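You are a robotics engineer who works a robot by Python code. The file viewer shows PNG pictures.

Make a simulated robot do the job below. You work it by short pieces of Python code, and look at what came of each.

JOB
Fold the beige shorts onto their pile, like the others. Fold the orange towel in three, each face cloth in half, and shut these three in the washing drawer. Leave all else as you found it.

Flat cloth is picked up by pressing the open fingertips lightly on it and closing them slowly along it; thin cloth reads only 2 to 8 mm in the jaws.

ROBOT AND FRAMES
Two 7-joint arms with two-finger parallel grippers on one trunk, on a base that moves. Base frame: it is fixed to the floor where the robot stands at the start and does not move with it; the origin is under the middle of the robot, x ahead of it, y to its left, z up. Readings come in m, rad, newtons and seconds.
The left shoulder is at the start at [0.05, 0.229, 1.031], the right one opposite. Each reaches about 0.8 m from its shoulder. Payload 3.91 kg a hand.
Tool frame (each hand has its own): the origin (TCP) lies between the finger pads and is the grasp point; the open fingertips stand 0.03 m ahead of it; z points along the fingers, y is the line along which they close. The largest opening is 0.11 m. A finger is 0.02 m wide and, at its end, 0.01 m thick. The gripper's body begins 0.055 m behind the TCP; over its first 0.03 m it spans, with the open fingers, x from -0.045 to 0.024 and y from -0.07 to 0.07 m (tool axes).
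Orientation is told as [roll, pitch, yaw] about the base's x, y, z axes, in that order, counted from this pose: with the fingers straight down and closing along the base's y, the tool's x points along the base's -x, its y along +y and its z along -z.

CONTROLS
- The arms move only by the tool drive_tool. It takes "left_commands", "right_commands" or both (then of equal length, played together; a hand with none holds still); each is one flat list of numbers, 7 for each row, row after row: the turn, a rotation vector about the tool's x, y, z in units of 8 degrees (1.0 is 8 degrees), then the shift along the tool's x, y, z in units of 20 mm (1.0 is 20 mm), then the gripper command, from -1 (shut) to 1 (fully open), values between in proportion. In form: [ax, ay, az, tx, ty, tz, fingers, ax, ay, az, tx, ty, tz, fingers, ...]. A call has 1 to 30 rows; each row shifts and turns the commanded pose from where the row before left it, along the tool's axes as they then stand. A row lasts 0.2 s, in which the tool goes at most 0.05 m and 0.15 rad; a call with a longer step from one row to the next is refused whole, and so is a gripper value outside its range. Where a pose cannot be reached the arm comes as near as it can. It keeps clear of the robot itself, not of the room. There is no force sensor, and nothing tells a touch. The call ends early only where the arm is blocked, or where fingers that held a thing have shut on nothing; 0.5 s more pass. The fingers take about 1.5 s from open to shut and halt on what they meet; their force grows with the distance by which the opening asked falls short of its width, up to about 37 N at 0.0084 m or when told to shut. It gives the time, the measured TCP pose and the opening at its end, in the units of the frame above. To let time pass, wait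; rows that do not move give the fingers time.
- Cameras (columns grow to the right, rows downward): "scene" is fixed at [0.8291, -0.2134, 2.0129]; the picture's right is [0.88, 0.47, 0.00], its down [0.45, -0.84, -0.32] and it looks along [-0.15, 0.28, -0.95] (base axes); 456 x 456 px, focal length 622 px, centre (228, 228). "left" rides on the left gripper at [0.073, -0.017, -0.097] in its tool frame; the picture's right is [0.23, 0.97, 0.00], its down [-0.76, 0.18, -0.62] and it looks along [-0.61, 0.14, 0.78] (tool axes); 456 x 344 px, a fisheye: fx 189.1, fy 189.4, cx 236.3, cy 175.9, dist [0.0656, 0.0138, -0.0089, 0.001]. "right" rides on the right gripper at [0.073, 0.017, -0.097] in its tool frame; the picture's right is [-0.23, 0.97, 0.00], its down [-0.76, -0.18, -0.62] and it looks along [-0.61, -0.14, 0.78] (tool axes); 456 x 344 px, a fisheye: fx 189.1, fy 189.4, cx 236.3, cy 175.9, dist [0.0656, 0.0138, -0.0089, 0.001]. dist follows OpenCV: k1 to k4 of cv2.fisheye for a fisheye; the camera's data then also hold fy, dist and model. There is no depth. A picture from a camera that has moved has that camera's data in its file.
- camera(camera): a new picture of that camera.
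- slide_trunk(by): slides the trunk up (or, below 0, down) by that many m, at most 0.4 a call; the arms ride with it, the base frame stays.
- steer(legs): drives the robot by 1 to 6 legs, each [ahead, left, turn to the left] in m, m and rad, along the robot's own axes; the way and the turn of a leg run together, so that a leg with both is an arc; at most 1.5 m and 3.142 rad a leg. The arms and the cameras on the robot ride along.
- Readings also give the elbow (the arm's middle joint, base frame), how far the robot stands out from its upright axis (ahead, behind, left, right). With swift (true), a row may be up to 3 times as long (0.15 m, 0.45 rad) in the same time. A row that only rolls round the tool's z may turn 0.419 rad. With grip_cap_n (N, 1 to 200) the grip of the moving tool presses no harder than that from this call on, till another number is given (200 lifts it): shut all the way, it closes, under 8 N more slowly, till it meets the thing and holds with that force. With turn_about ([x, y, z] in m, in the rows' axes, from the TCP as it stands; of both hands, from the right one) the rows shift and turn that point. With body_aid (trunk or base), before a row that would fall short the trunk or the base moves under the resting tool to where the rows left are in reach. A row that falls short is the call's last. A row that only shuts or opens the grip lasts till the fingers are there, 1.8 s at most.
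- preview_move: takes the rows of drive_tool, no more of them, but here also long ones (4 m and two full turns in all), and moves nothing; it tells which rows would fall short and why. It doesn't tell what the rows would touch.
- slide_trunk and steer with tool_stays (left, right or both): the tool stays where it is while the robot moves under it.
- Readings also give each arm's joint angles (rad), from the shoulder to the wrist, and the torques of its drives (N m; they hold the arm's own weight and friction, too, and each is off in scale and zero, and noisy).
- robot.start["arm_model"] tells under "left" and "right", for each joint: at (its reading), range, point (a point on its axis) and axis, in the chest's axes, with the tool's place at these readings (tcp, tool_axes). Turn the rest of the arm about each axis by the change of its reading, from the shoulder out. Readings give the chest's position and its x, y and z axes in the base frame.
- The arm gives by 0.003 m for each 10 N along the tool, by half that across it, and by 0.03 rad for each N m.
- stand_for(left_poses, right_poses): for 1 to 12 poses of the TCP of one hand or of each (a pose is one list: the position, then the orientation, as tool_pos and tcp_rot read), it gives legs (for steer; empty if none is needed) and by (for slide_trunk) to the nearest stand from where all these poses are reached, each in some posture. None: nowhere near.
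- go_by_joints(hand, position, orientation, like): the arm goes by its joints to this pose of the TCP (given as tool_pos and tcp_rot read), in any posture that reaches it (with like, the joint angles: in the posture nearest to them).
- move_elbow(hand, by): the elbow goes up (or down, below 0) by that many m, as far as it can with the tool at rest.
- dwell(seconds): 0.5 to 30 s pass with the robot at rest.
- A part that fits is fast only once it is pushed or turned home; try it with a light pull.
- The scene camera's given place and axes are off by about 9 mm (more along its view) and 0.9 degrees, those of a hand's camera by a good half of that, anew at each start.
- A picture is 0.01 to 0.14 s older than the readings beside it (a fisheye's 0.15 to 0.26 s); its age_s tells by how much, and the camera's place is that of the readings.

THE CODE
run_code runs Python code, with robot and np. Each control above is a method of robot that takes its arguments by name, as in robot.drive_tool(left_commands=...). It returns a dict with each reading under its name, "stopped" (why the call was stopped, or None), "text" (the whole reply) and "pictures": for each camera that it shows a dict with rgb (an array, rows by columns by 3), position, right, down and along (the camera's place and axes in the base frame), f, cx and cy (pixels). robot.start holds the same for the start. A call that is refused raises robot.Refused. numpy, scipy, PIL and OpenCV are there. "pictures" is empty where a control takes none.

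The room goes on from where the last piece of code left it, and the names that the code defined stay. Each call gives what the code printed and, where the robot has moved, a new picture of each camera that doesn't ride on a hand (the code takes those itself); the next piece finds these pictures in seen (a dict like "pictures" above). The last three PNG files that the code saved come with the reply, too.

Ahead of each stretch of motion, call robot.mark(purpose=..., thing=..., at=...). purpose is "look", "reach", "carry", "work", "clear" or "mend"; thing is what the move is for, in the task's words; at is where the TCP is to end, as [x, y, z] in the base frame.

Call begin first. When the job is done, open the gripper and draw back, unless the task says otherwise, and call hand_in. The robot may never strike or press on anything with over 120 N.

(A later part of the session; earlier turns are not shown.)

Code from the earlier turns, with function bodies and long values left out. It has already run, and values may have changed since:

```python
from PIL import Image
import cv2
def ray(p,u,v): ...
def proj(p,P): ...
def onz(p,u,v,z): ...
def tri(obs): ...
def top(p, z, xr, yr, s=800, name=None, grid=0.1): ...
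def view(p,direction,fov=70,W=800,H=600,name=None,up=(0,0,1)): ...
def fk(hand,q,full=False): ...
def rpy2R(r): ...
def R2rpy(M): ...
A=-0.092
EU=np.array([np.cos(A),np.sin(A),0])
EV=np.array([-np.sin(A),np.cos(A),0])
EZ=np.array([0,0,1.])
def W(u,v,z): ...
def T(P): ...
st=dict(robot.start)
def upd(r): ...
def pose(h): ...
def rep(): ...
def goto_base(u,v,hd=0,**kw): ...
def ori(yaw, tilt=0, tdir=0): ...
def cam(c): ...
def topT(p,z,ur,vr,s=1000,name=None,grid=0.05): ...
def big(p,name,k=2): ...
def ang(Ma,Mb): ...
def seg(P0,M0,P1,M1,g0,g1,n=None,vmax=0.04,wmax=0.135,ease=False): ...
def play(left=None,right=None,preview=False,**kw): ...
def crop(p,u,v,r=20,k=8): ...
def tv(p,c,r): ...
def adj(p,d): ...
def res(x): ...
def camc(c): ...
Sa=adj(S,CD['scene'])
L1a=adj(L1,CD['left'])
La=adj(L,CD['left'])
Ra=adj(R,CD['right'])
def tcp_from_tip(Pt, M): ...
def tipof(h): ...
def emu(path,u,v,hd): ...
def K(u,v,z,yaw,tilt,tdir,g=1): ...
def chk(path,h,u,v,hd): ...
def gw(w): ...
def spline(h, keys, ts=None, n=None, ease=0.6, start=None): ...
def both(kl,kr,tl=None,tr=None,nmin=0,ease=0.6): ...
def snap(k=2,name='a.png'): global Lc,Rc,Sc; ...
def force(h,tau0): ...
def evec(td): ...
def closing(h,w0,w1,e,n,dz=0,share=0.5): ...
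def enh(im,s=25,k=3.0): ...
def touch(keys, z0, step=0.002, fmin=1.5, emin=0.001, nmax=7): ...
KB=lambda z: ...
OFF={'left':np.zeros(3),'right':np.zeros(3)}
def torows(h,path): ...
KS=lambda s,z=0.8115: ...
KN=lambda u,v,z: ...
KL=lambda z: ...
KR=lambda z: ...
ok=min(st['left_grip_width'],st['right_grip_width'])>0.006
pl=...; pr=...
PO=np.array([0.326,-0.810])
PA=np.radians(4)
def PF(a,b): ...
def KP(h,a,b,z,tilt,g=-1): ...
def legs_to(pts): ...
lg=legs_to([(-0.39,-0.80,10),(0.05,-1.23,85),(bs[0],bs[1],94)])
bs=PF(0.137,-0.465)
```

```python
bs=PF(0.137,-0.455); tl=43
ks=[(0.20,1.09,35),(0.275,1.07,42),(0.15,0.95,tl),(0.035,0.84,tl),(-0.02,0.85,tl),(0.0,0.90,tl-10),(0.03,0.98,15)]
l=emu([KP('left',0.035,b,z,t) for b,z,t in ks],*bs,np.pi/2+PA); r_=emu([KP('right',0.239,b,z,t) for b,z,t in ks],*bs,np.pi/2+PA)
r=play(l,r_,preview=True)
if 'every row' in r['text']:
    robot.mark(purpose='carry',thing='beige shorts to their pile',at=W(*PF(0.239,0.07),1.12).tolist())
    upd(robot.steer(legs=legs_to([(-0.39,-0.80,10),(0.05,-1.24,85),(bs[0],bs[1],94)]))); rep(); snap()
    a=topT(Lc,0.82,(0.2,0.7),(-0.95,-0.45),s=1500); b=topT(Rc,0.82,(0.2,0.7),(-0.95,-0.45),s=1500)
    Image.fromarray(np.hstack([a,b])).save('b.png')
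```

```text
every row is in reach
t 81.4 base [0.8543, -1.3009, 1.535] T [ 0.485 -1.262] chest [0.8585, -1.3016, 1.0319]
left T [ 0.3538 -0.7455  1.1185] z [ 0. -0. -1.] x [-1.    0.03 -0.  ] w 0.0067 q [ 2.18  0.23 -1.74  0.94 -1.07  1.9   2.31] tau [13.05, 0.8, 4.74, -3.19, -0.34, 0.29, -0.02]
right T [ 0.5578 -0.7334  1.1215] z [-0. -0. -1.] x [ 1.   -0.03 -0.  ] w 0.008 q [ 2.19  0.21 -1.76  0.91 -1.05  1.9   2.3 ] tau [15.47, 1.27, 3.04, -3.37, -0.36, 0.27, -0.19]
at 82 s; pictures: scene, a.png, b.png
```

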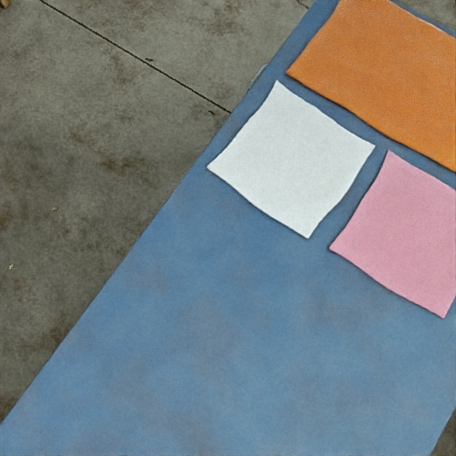

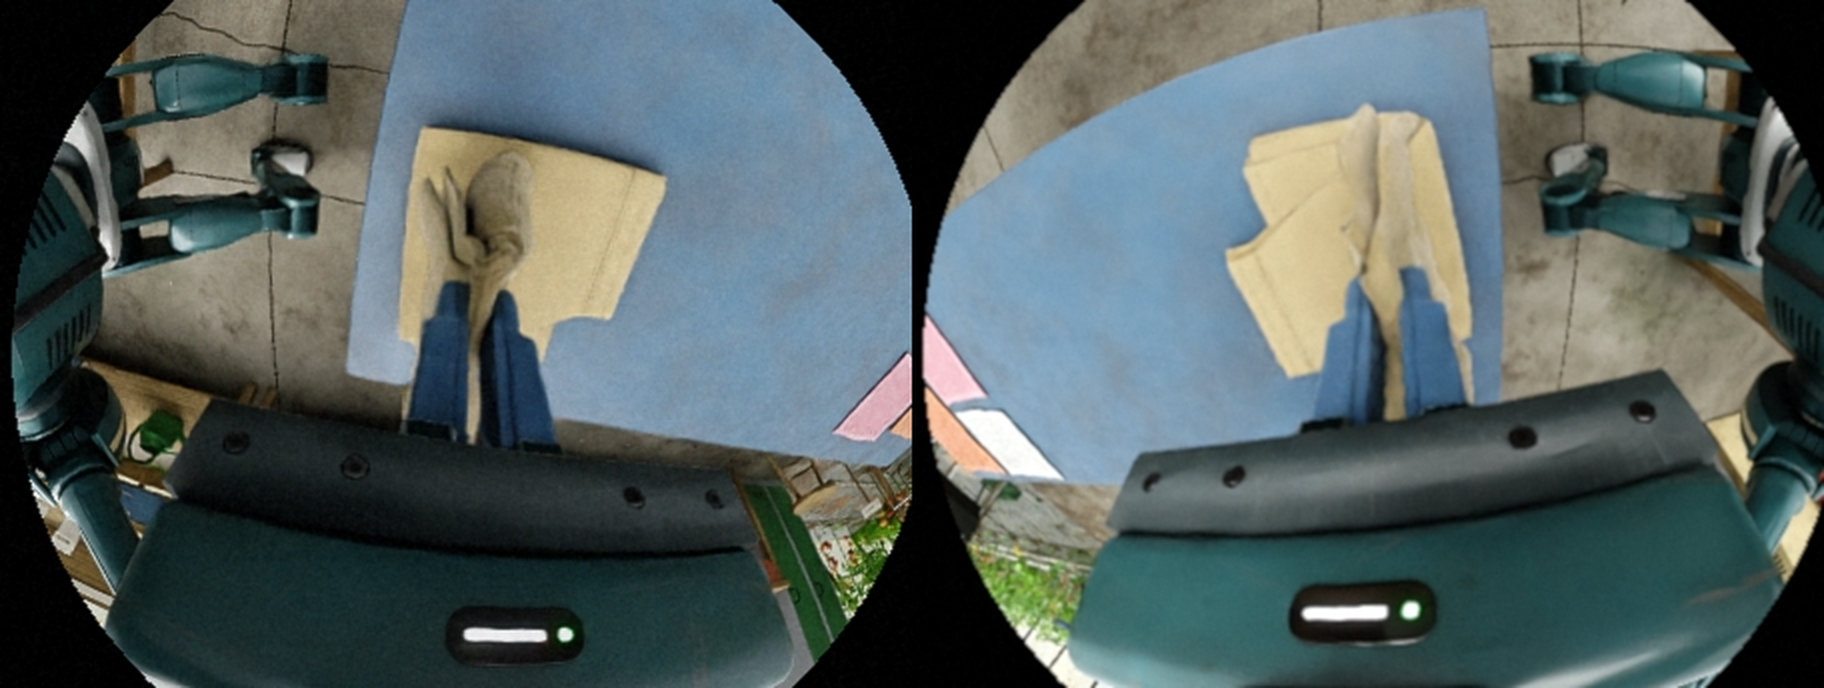

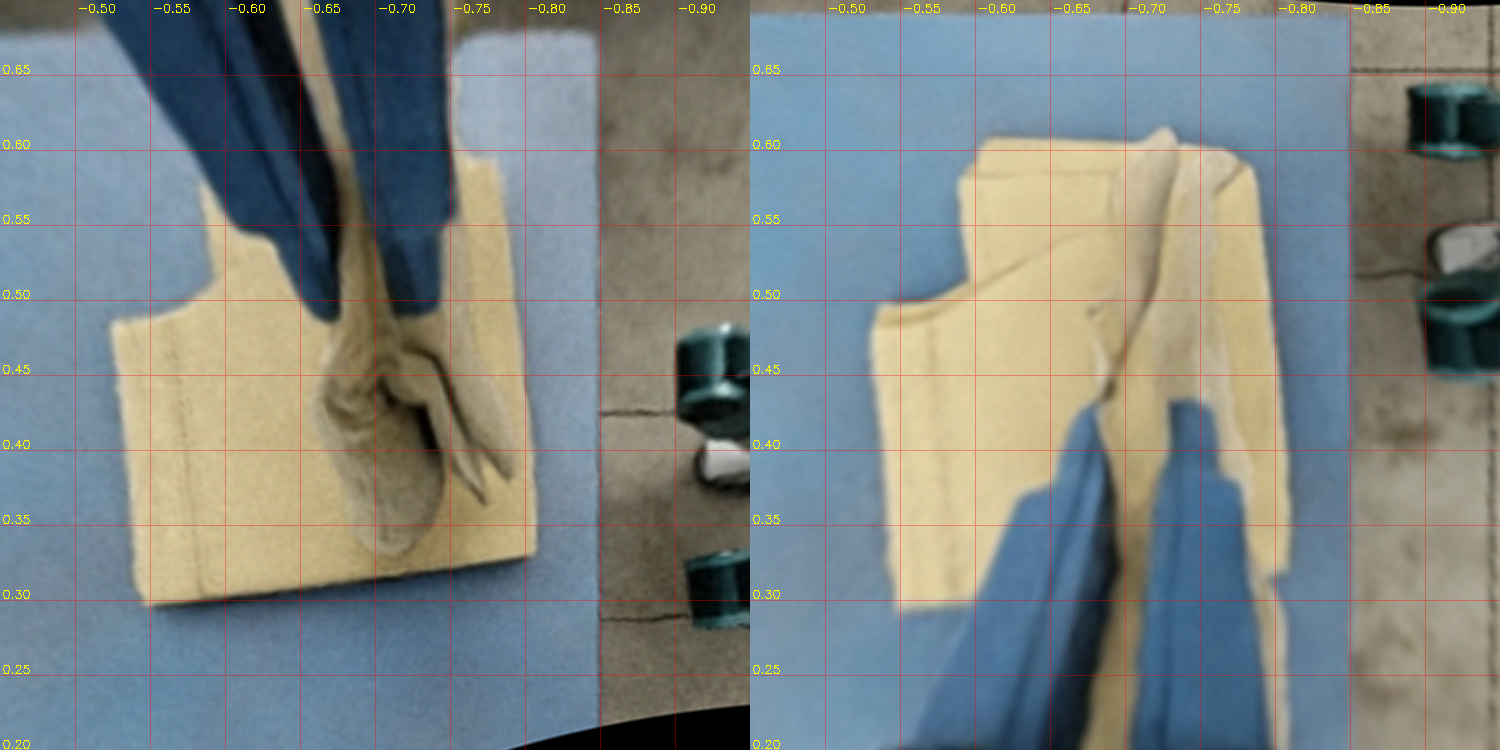

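```python
PO=np.array([0.327,-0.808]); PA=np.radians(4.5)
def KK(b,z,t,g=-1): return KP('left',0.033,b,z-0.0015,t,g),KP('right',0.238,b,z+0.0015,t,g)
ks=[KK(0.20,1.09,30),KK(0.275,1.075,43),KK(0.258,1.04,43),KK(0.165,0.955,43)]
pl,pr=both([k[0] for k in ks],[k[1] for k in ks],[0.3,0.56,0.72,1],[0.3,0.56,0.72,1],nmin=24,ease=0.3)
r=play(pl,pr,preview=True)
if 'every row' in r['text']:
    robot.mark(purpose='carry',thing='beige shorts: lay them on the pile',at=KK(0.034,0.842,43)[1][0].tolist())
    play(pl,pr); rep(); snap()
```

```text
every row is in reach
left err [-1.  -0.7  0.3] 0.007 w 0.0067
right err [-1.2 -0.9 -0. ] 0.002 w 0.0078
t 87.6 base [0.8538, -1.3009, 1.535] T [ 0.485 -1.262] chest [0.8577, -1.3017, 1.0317]
left T [ 0.3476 -0.6621  0.9757] z [ 0.02  0.68 -0.73] x [-1.    0.02 -0.  ] w 0.0067 q [ 2.1   0.44 -2.04  1.6  -1.83  1.03  2.87] tau [13.08, 0.36, 5.9, -4.25, -0.75, 0.26, -0.16]
right T [ 0.5518 -0.6462  0.9784] z [ 0.01  0.68 -0.73] x [ 1.   -0.01  0.  ] w 0.0078 q [ 2.12  0.41 -2.07  1.58 -1.79  0.99  2.84] tau [15.33, 0.68, 3.97, -3.94, -0.82, 0.3, -0.18]
at 88 s; pictures: scene, a.png
```

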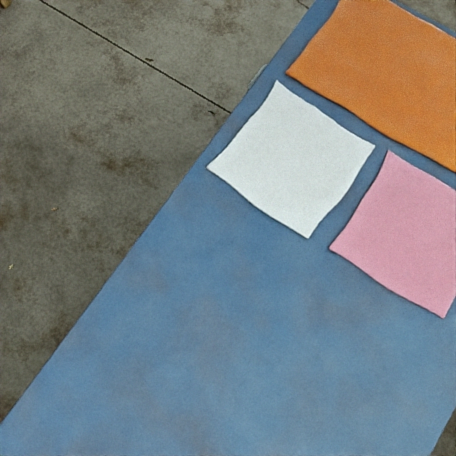

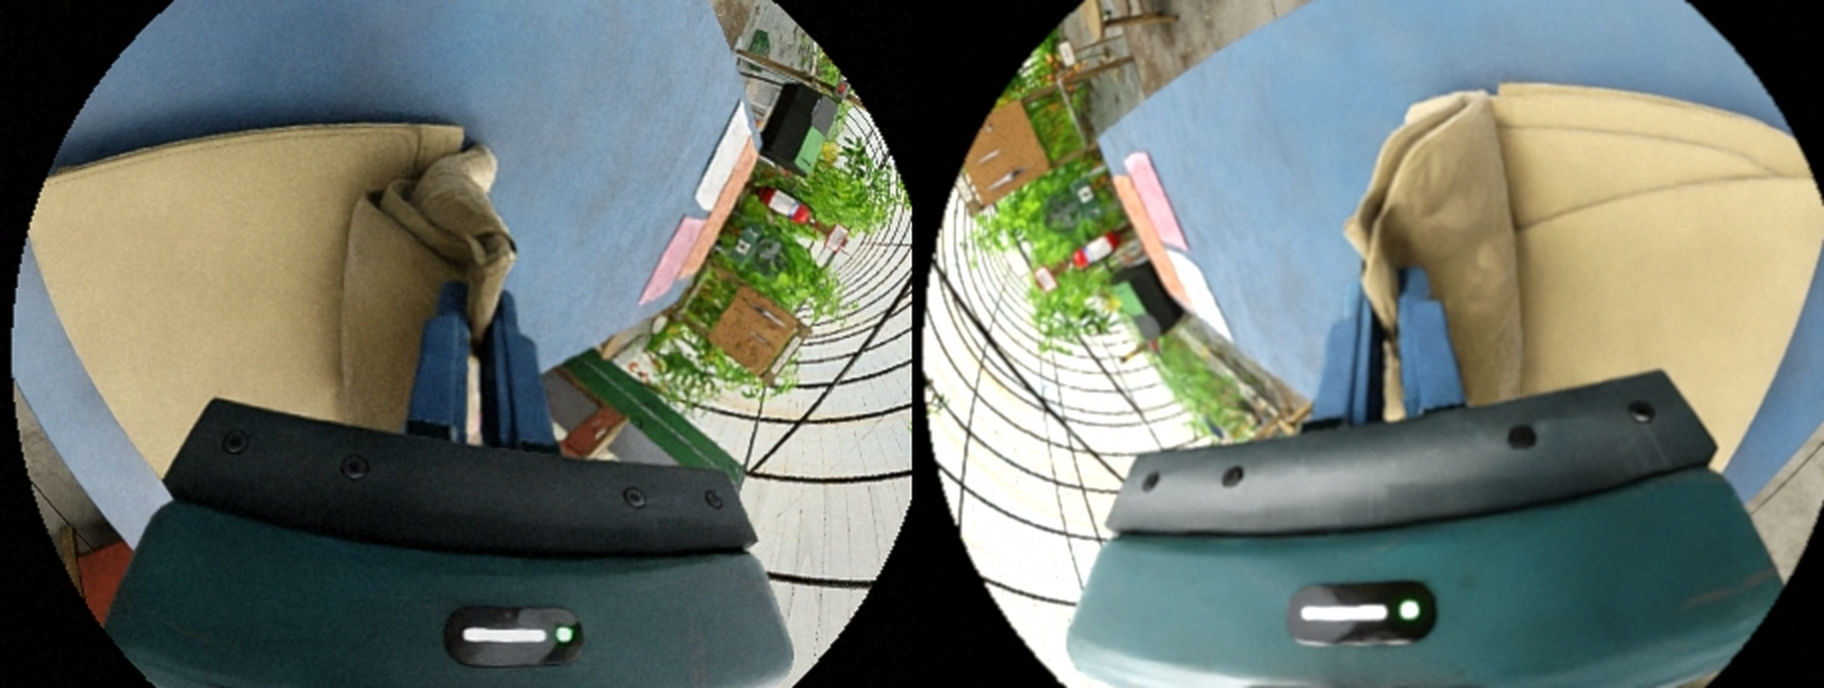

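```python
ks=[KK(0.09,0.885,43),KK(0.034,0.842,43)]
pl,pr=both([k[0] for k in ks],[k[1] for k in ks],[0.55,1],[0.55,1],nmin=10,ease=0.4)
r=play(pl,pr,preview=True)
if 'every row' in r['text']:
    play(pl,pr); rep(); snap()
    a=topT(Lc,0.825,(0.25,0.65),(-0.9,-0.45),s=1800,grid=0.02); b=topT(Rc,0.825,(0.25,0.65),(-0.9,-0.45),s=1800,grid=0.02)
    Image.fromarray(np.hstack([a,b])).save('b.png')
```

```text
every row is in reach
left err [0.6 1.  0.9] 0.011 w 0.0067
right err [0.3 1.2 1.3] 0.005 w 0.0078
t 91.0 base [0.8538, -1.3009, 1.535] T [ 0.485 -1.262] chest [0.8577, -1.3016, 1.0318]
left T [ 0.3594 -0.7908  0.8633] z [ 0.    0.69 -0.73] x [-1.    0.01  0.  ] w 0.0067 q [ 1.3   0.62 -1.4   2.15 -2.51  1.64  3.01] tau [10.3, 0.6, 5.88, 0.37, -0.57, 0.79, -0.08]
right T [ 0.5633 -0.7746  0.8667] z [ 0.01  0.68 -0.73] x [ 1.   -0.02 -0.  ] w 0.0078 q [ 1.39  0.65 -1.47  2.14 -2.45  1.54  3.01] tau [10.77, 2.22, 4.3, 0.37, -0.7, 0.9, -0.09]
at 92 s; pictures: scene, a.png, b.png
```

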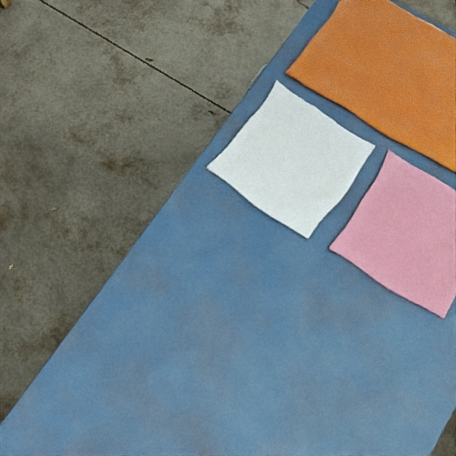

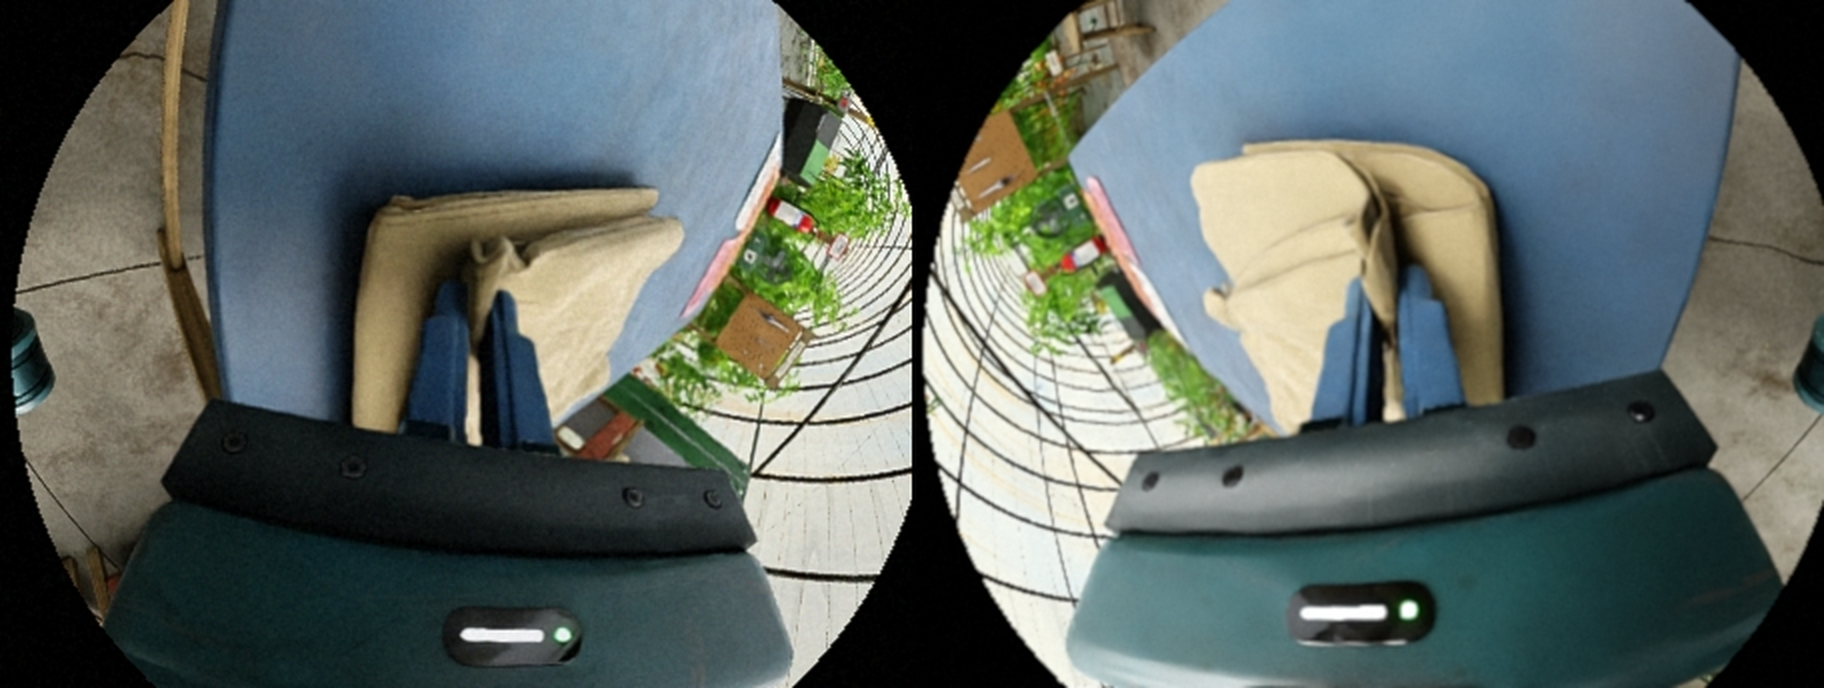

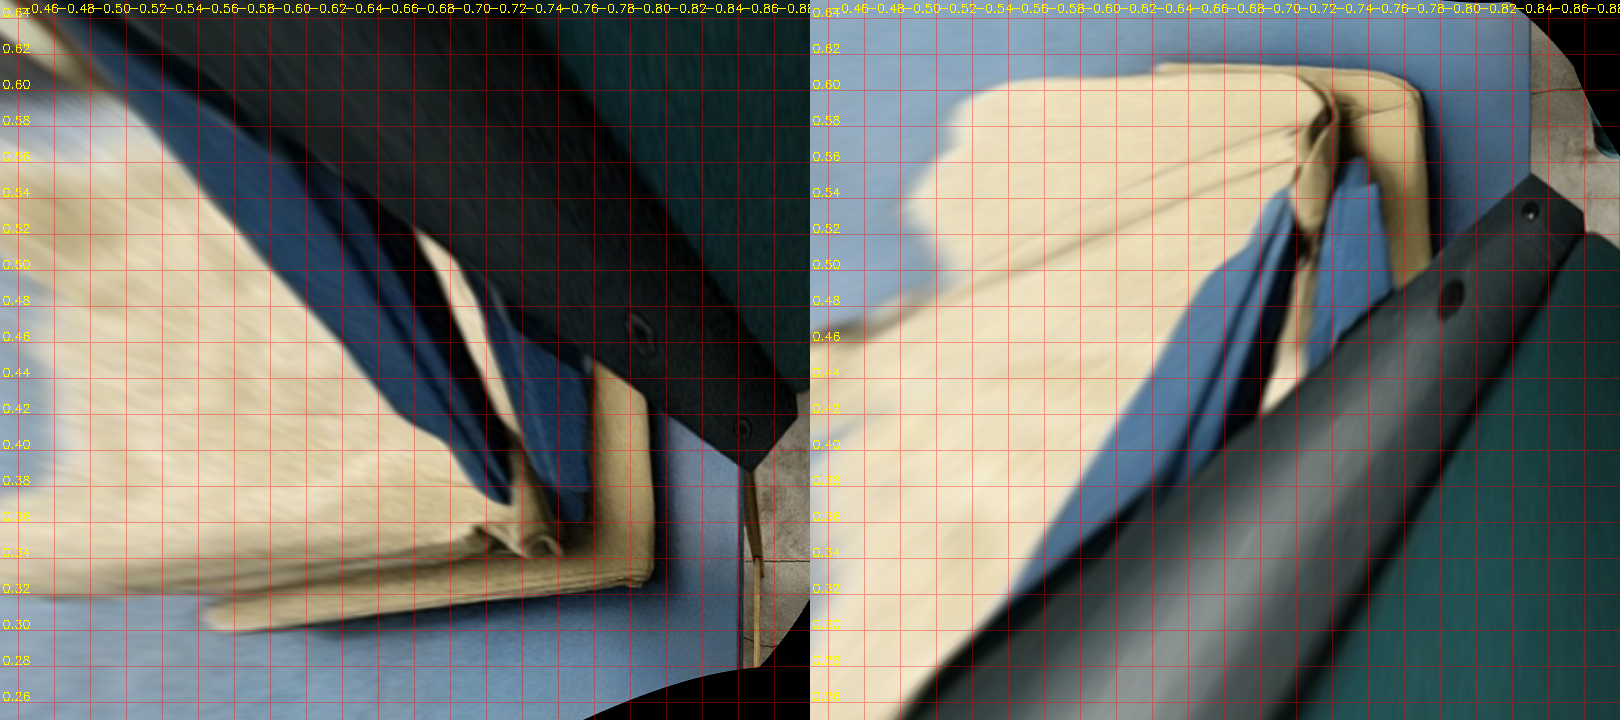

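```python
def KY(h,a,b,z,tilt,yw,g):
    d=90+np.degrees(PA); return K(*PF(a,b),z,(yw if h=='left' else -yw)+d,tilt,d,g)
p1=[KK(0.023,0.841,41),KK(0.012,0.840,39)]
p2=[KK(0.012,0.842,39,gw(0.012)),KK(0.008,0.845,39,gw(0.022)),KK(-0.005,0.848,38,gw(0.028)),KK(-0.022,0.853,36,gw(0.03)),KK(-0.032,0.87,33,gw(0.03))]
pl=[k[0] for k in p1+p2]; pr=[k[1] for k in p1+p2]
kl=[KY('left',0.02,-0.02,0.93,28,250,gw(0.06)),KY('left',0.0,0.0,1.0,25,180,gw(0.09))]
kr=[KY('right',0.25,-0.02,0.93,28,250,gw(0.06)),KY('right',0.27,0.0,1.0,25,180,gw(0.09))]
pl2=spline('left',kl,[0.28,1],n=13,ease=0.3,start=pl[-1]); pr2=spline('right',kr,[0.28,1],n=13,ease=0.3,start=pr[-1])
r=play(pl+pl2,pr+pr2,preview=True)
if 'every row' in r['text']:
    robot.mark(purpose='carry',thing='beige shorts: lay them on the pile',at=p1[-1][1][0].tolist())
    play(pl[:2],pr[:2])
    robot.mark(purpose='clear',thing='beige shorts',at=pr2[-1][0].tolist())
    play(pl[2:]+pl2,pr[2:]+pr2); rep(); snap()
    a=topT(Lc,0.835,(0.25,0.67),(-0.88,-0.45),s=1800,grid=0.02); b=topT(Rc,0.835,(0.25,0.67),(-0.88,-0.45),s=1800,grid=0.02)
    Image.fromarray(np.hstack([a,b])).save('b.png')
```

```text
every row is in reach
left err [-0.7  0.  -0.8] 0.008 w 0.0067
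right err [-0.4 -0.8 -0. ] 0.004 w 0.0078
left err [ 1.2  1.5 -0.6] 0.012 w 0.0908
right err [ 0.   1.4 -0.6] 0.009 w 0.0901
t 97.6 base [0.8538, -1.3009, 1.535] T [ 0.485 -1.262] chest [0.8577, -1.3017, 1.0322]
left T [ 0.3285 -0.8119  1.03  ] z [-0.    0.41 -0.91] x [0.02 0.91 0.41] w 0.0908 q [ 1.85  0.66 -1.34  1.91 -1.64  1.76  1.25] tau [10.56, -1.18, 6.41, -1.73, -0.42, -0.13, -0.05]
right T [ 0.5965 -0.7908  1.03  ] z [ 0.01  0.41 -0.91] x [0.01 0.91 0.42] w 0.0901 q [ 1.8   0.66 -1.27  1.9  -1.66  1.78  1.19] tau [12.14, -0.28, 4.4, -1.21, -0.51, -0.18, -0.01]
at 98 s; pictures: scene, a.png, b.png
```

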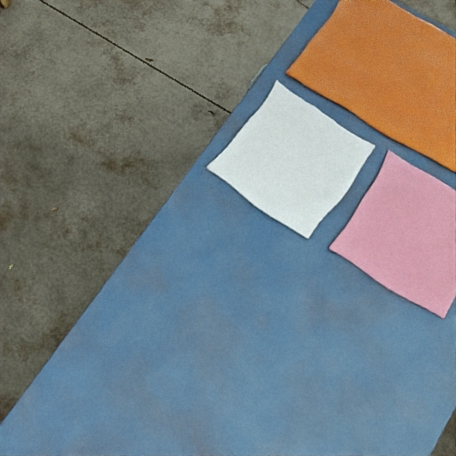

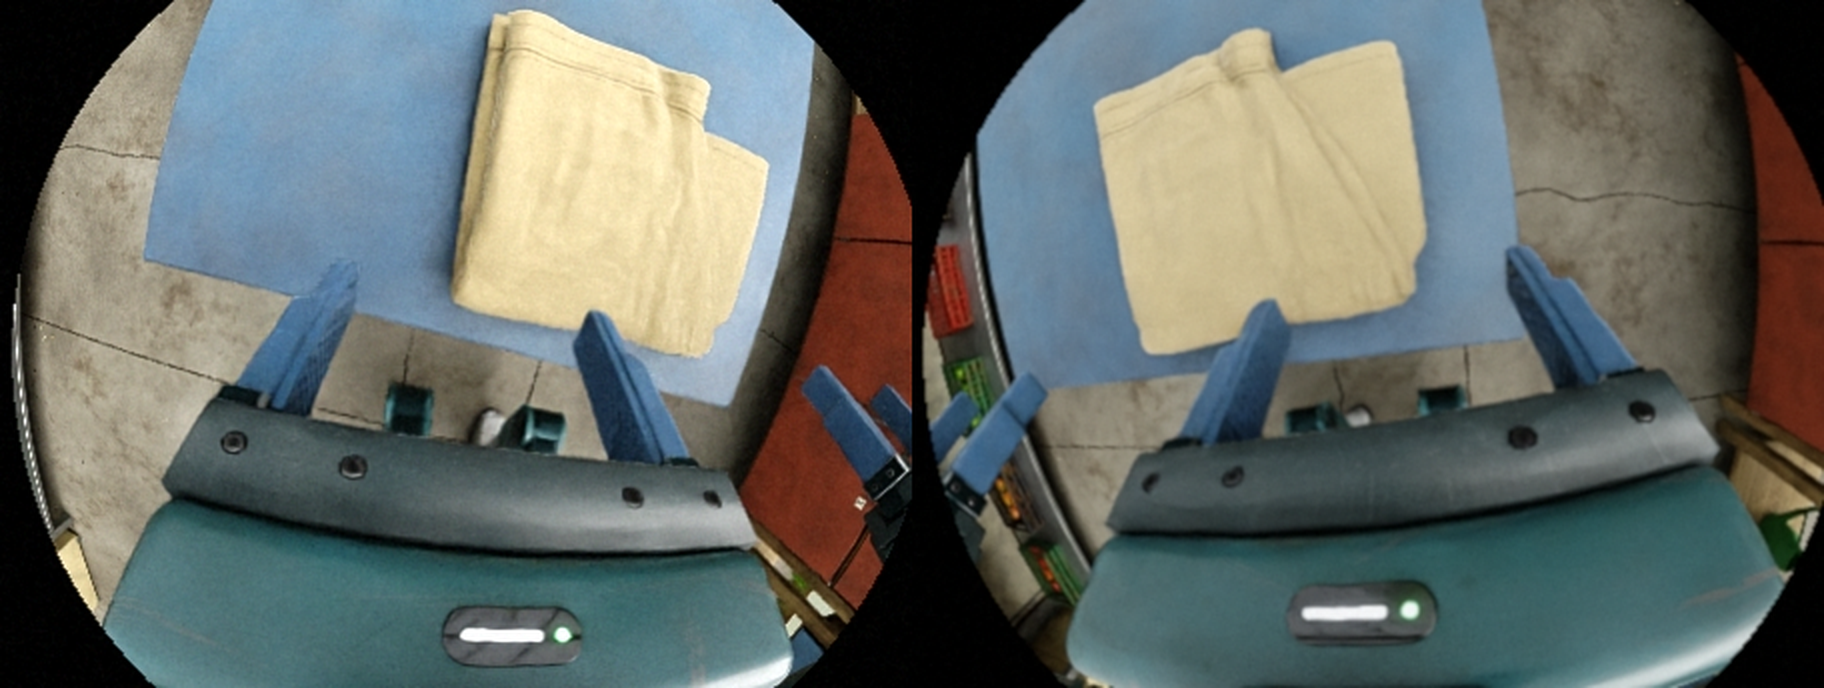

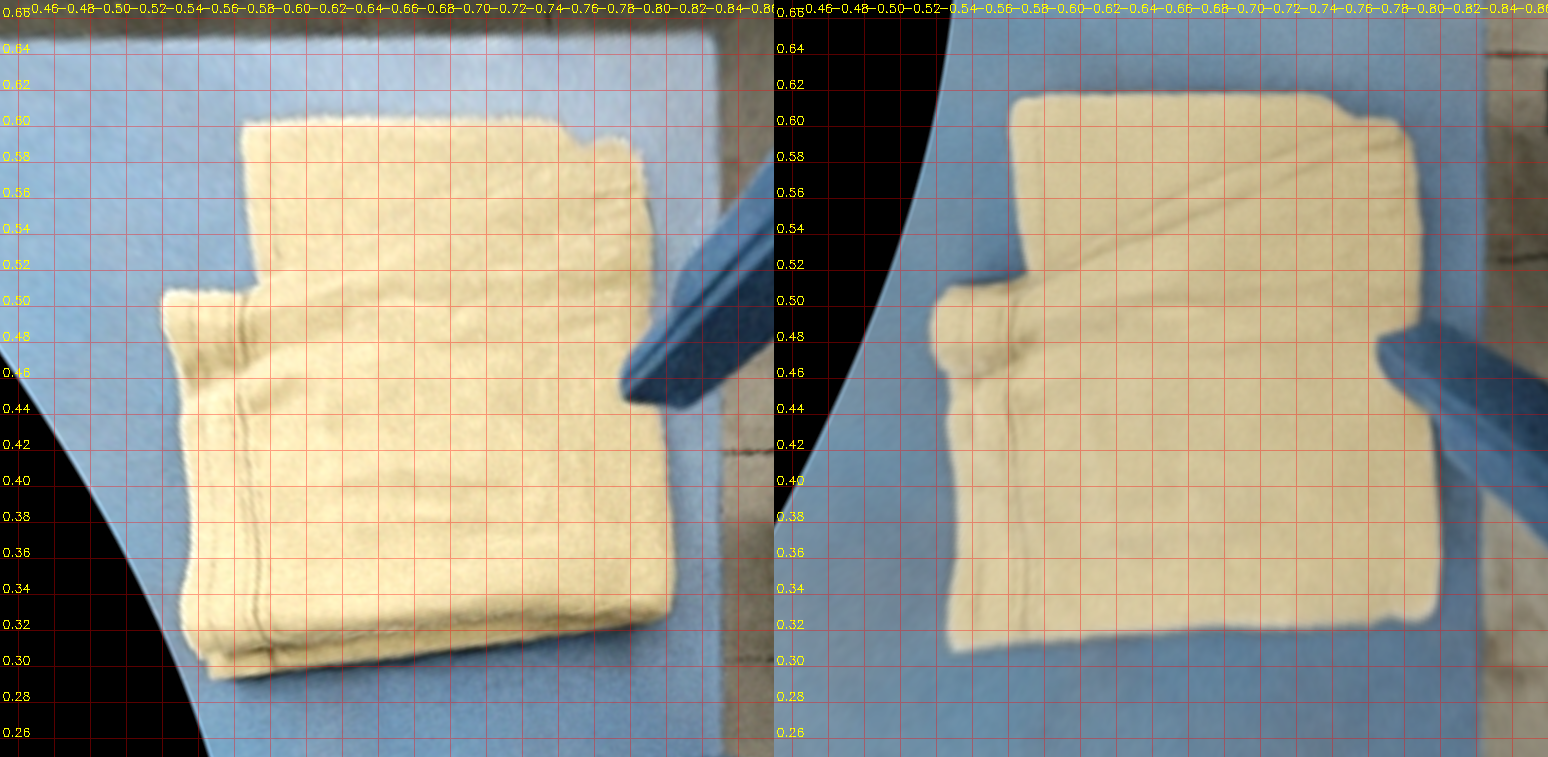

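```python
Ls,Rs=Lc,Rc
for nm,a,b in [('waist outer',(354.5,40),(179,16.5)),('hem outer',(384,79.5),(241,21)),('waist centre',(255,6.5),(91.5,52)),('fold outer',(354,176),(250,149)),('fold centre',(228,150),(115.5,176))]:
    X,e=tri([(Lc,*a),(Rc,*b)]); print(nm,T(X).round(3),e)
im=np.hstack([cv2.resize(Lc['rgb'][0:190,210:400],None,fx=4.5,fy=4.5,interpolation=cv2.INTER_CUBIC),cv2.resize(Rc['rgb'][0:190,80:270],None,fx=4.5,fy=4.5,interpolation=cv2.INTER_CUBIC)])
Image.fromarray(enh(im,30,1.7)).save('a.png')
Sc=camc('scene'); topT(Sc,0.802,(-0.05,0.7),(0.1,0.95),s=1300,name='b.png');
a=topT(Ra,0.802,(-0.05,0.75),(0.3,0.95),s=900);b=topT(L1a,0.802,(-0.05,0.75),(0.3,0.95),s=900);c=topT(La,0.802,(-0.05,0.75),(0.3,0.95),s=900)
Image.fromarray(np.hstack([a,b,c])).save('c.png')
```

```text
waist outer [ 0.509 -0.539  0.83 ] [0.0049, 0.0049]
hem outer [ 0.616 -0.572  0.817] [0.0022, 0.0022]
waist centre [ 0.306 -0.549  0.826] [0.0049, 0.0049]
fold outer [ 0.6   -0.8    0.828] [0.0019, 0.0019]
fold centre [ 0.332 -0.817  0.842] [0.0026, 0.0026]
at 98 s; pictures: a.png, b.png, c.png
```

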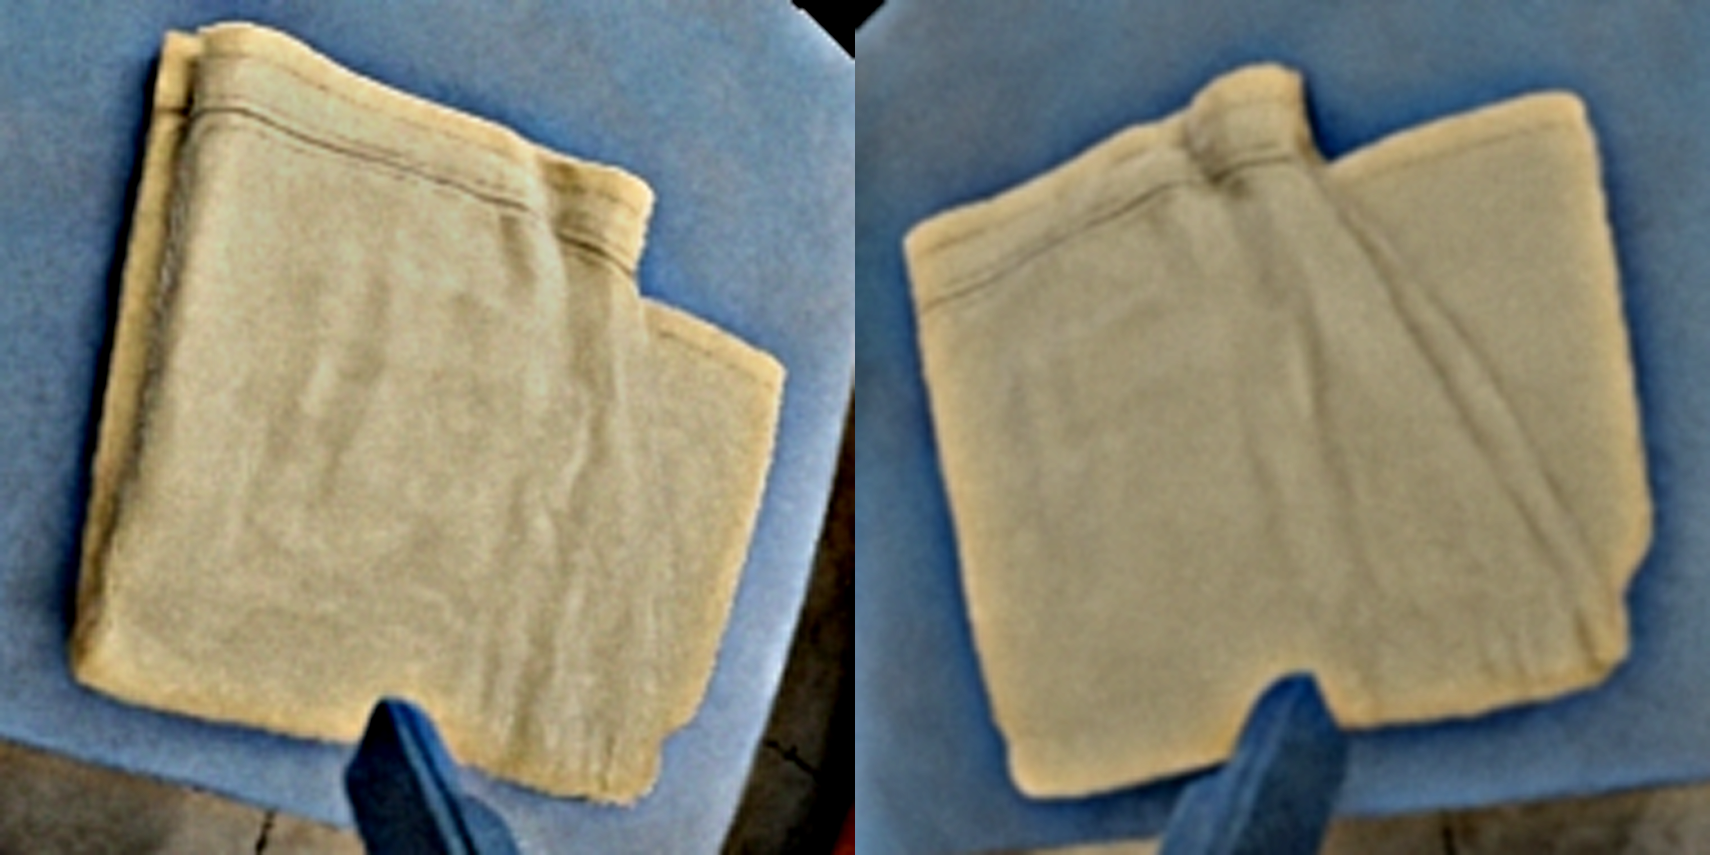

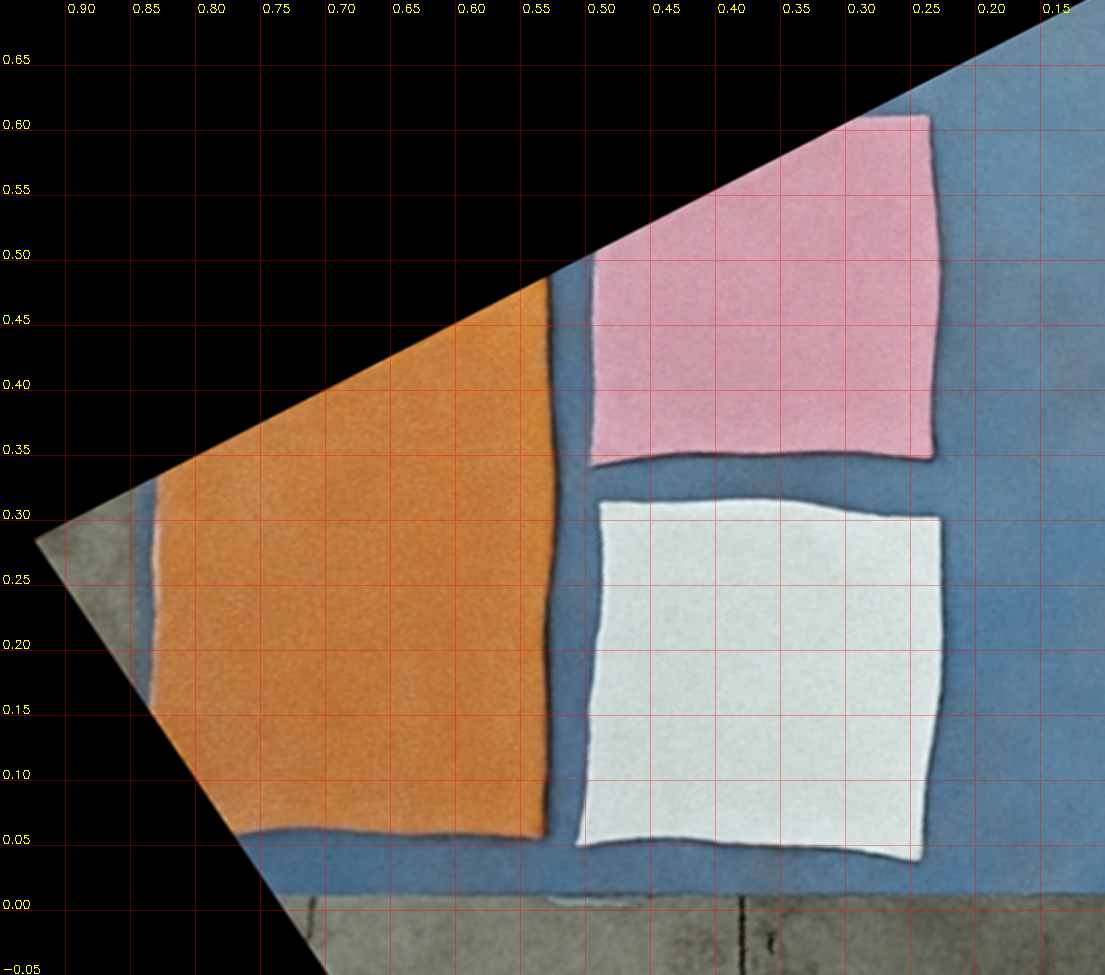

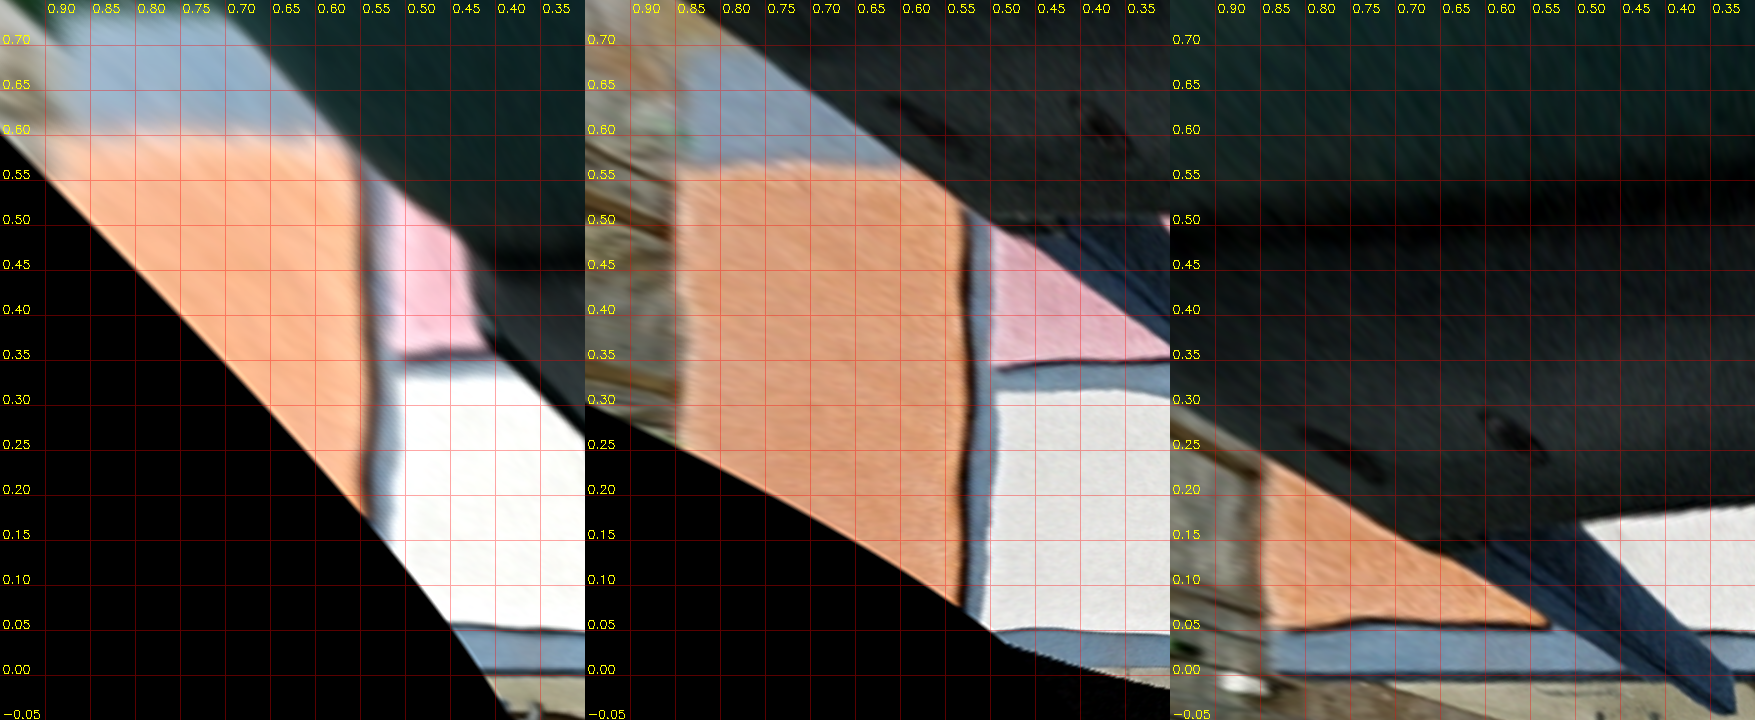

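```python
a=topT(Ls,0.0,(-2.6,0.6),(-2.4,1.6),s=220,grid=0.4); b=topT(Rs,0.0,(-2.6,0.6),(-2.4,1.6),s=220,grid=0.4)
Image.fromarray(np.hstack([a,b])).save('a.png')
a=topT(La,0.0,(-1.4,1.0),(-0.4,3.0),s=260,grid=0.2); b=topT(Sa,0.0,(-1.4,1.0),(-0.4,3.0),s=260,grid=0.2)
Image.fromarray(np.hstack([a,b])).save('b.png')
v1=view(Rs,-EU-0.35*EZ+0.0*EV,60,800,600); v2=view(Ls,-EU-0.35*EZ,60,800,600)
Image.fromarray(np.hstack([v1['rgb'],v2['rgb']])).save('c.png')
print(T(onz(Ls,10,160,0)),T(onz(Ls,12,200,0)),T(onz(Ls,30,260,0)))
```

```text
[-1.45716819 -1.41489171  0.        ] [-1.47867875 -1.80680938  0.        ] [-1.3755679  -2.48666981  0.        ]
at 98 s; pictures: a.png, b.png, c.png
```

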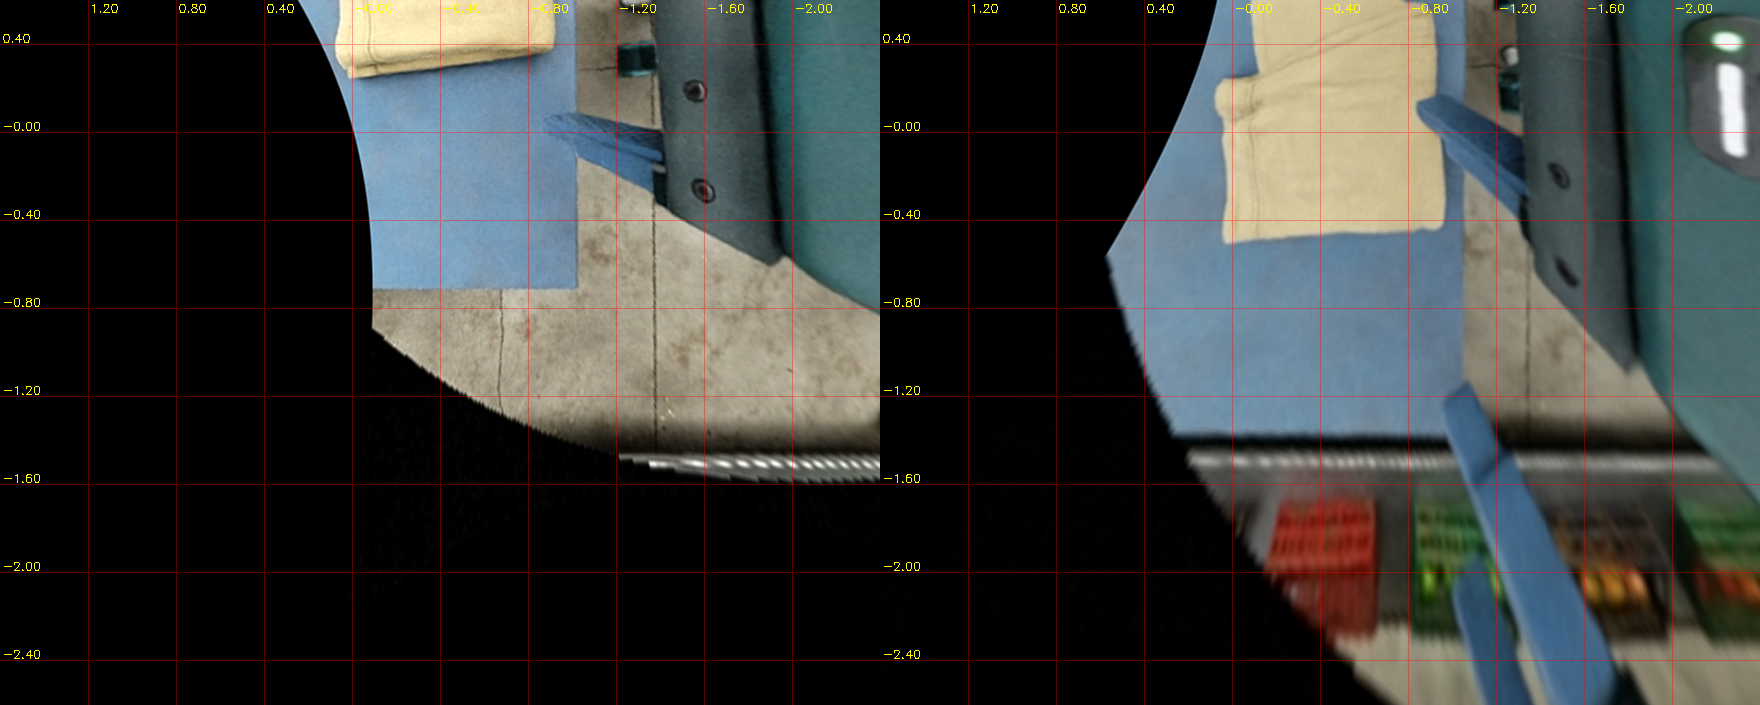

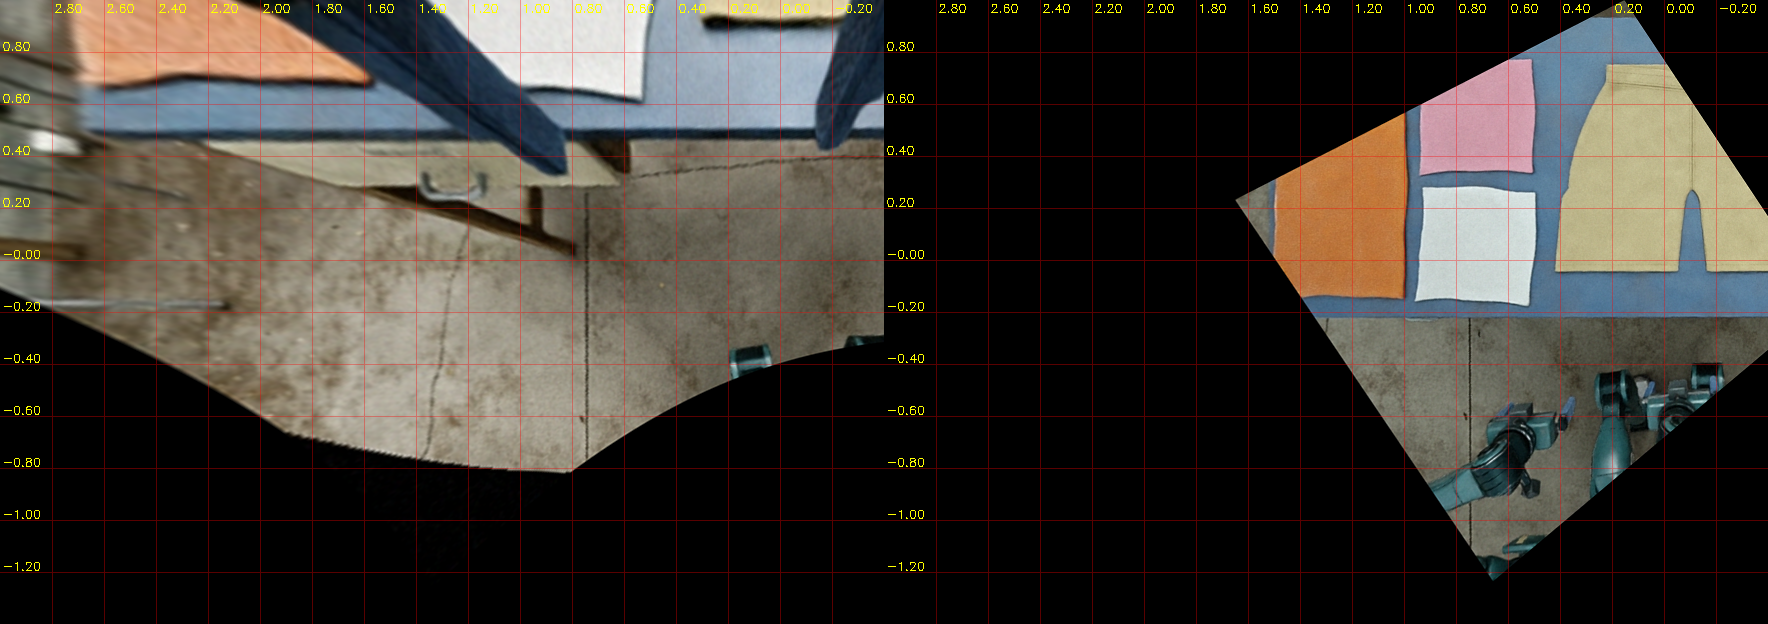

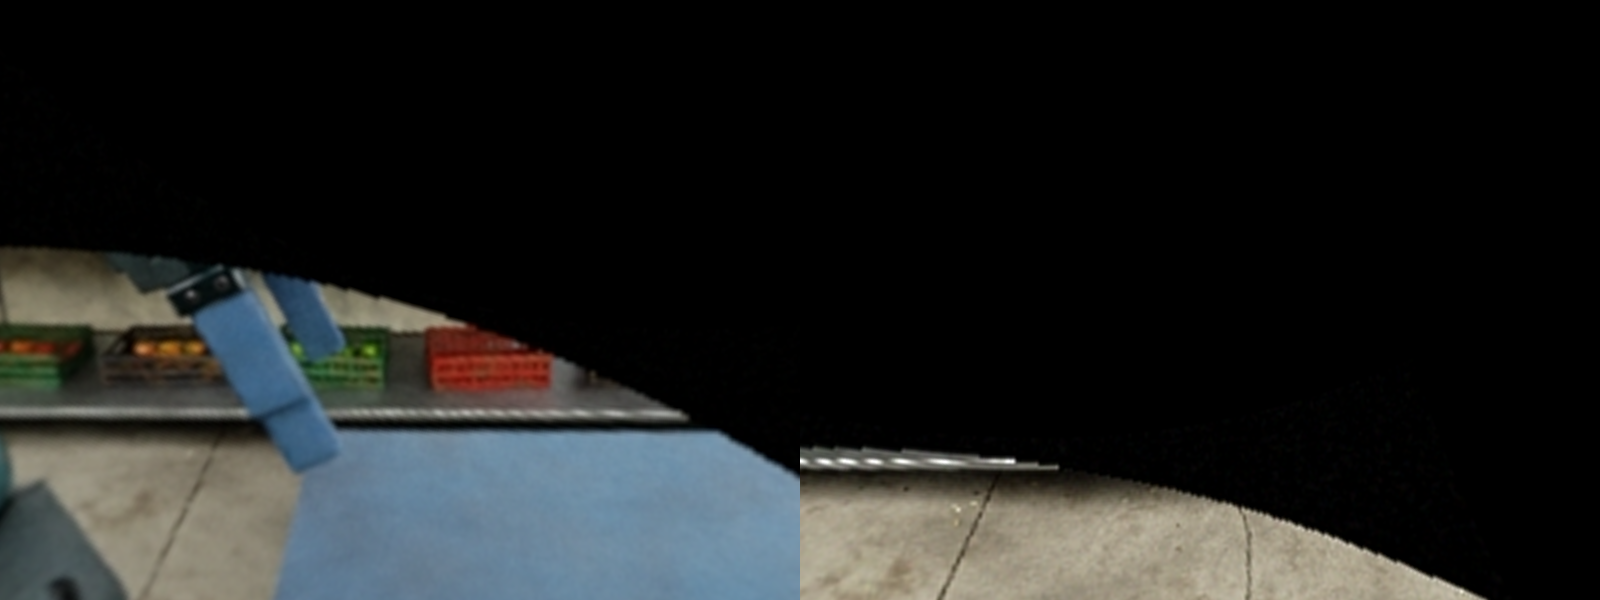

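```python
lg=legs_to([(0.05,-1.25,82),(-0.45,-0.80,5),(-0.68,0.66,0)]); print(lg)
lg=legs_to([(0.05,-1.25,82),(-0.45,-0.80,5),(-0.58,-0.05,0),(-0.68,0.66,0)])
robot.mark(purpose='reach',thing='washing drawer',at=W(-0.22,0.53,1.03).tolist())
upd(robot.steer(legs=lg)); rep(); snap(); big(Sc,'b.png')
```

```text
[[-0.006449299966600194, 0.4355682401849096, -0.19583001336464978], [-0.05713088456928803, 0.723851251875792, -1.3439035240356336], [-0.16614950125906422, 1.4691089809251052, -0.08726646259971652]]
t 121.0 base [-0.1048, 0.7113, -0.106] T [-0.655  0.654] chest [-0.1035, 0.7101, 1.0323]
left T [-0.1925  0.7804  1.0299] z [ 0.41 -0.03 -0.91] x [ 0.91 -0.08  0.42] w 0.0908 q [ 1.85  0.66 -1.34  1.92 -1.64  1.76  1.25] tau [10.18, -1.31, 6.19, -2.03, -0.44, -0.18, -0.12]
right T [-0.1906  0.5116  1.0299] z [ 0.41 -0.04 -0.91] x [ 0.91 -0.07  0.42] w 0.0901 q [ 1.8   0.66 -1.27  1.9  -1.66  1.78  1.19] tau [12.41, -0.82, 5.02, -1.66, -0.51, -0.22, -0.12]
at 121 s; pictures: scene, a.png, b.png
```

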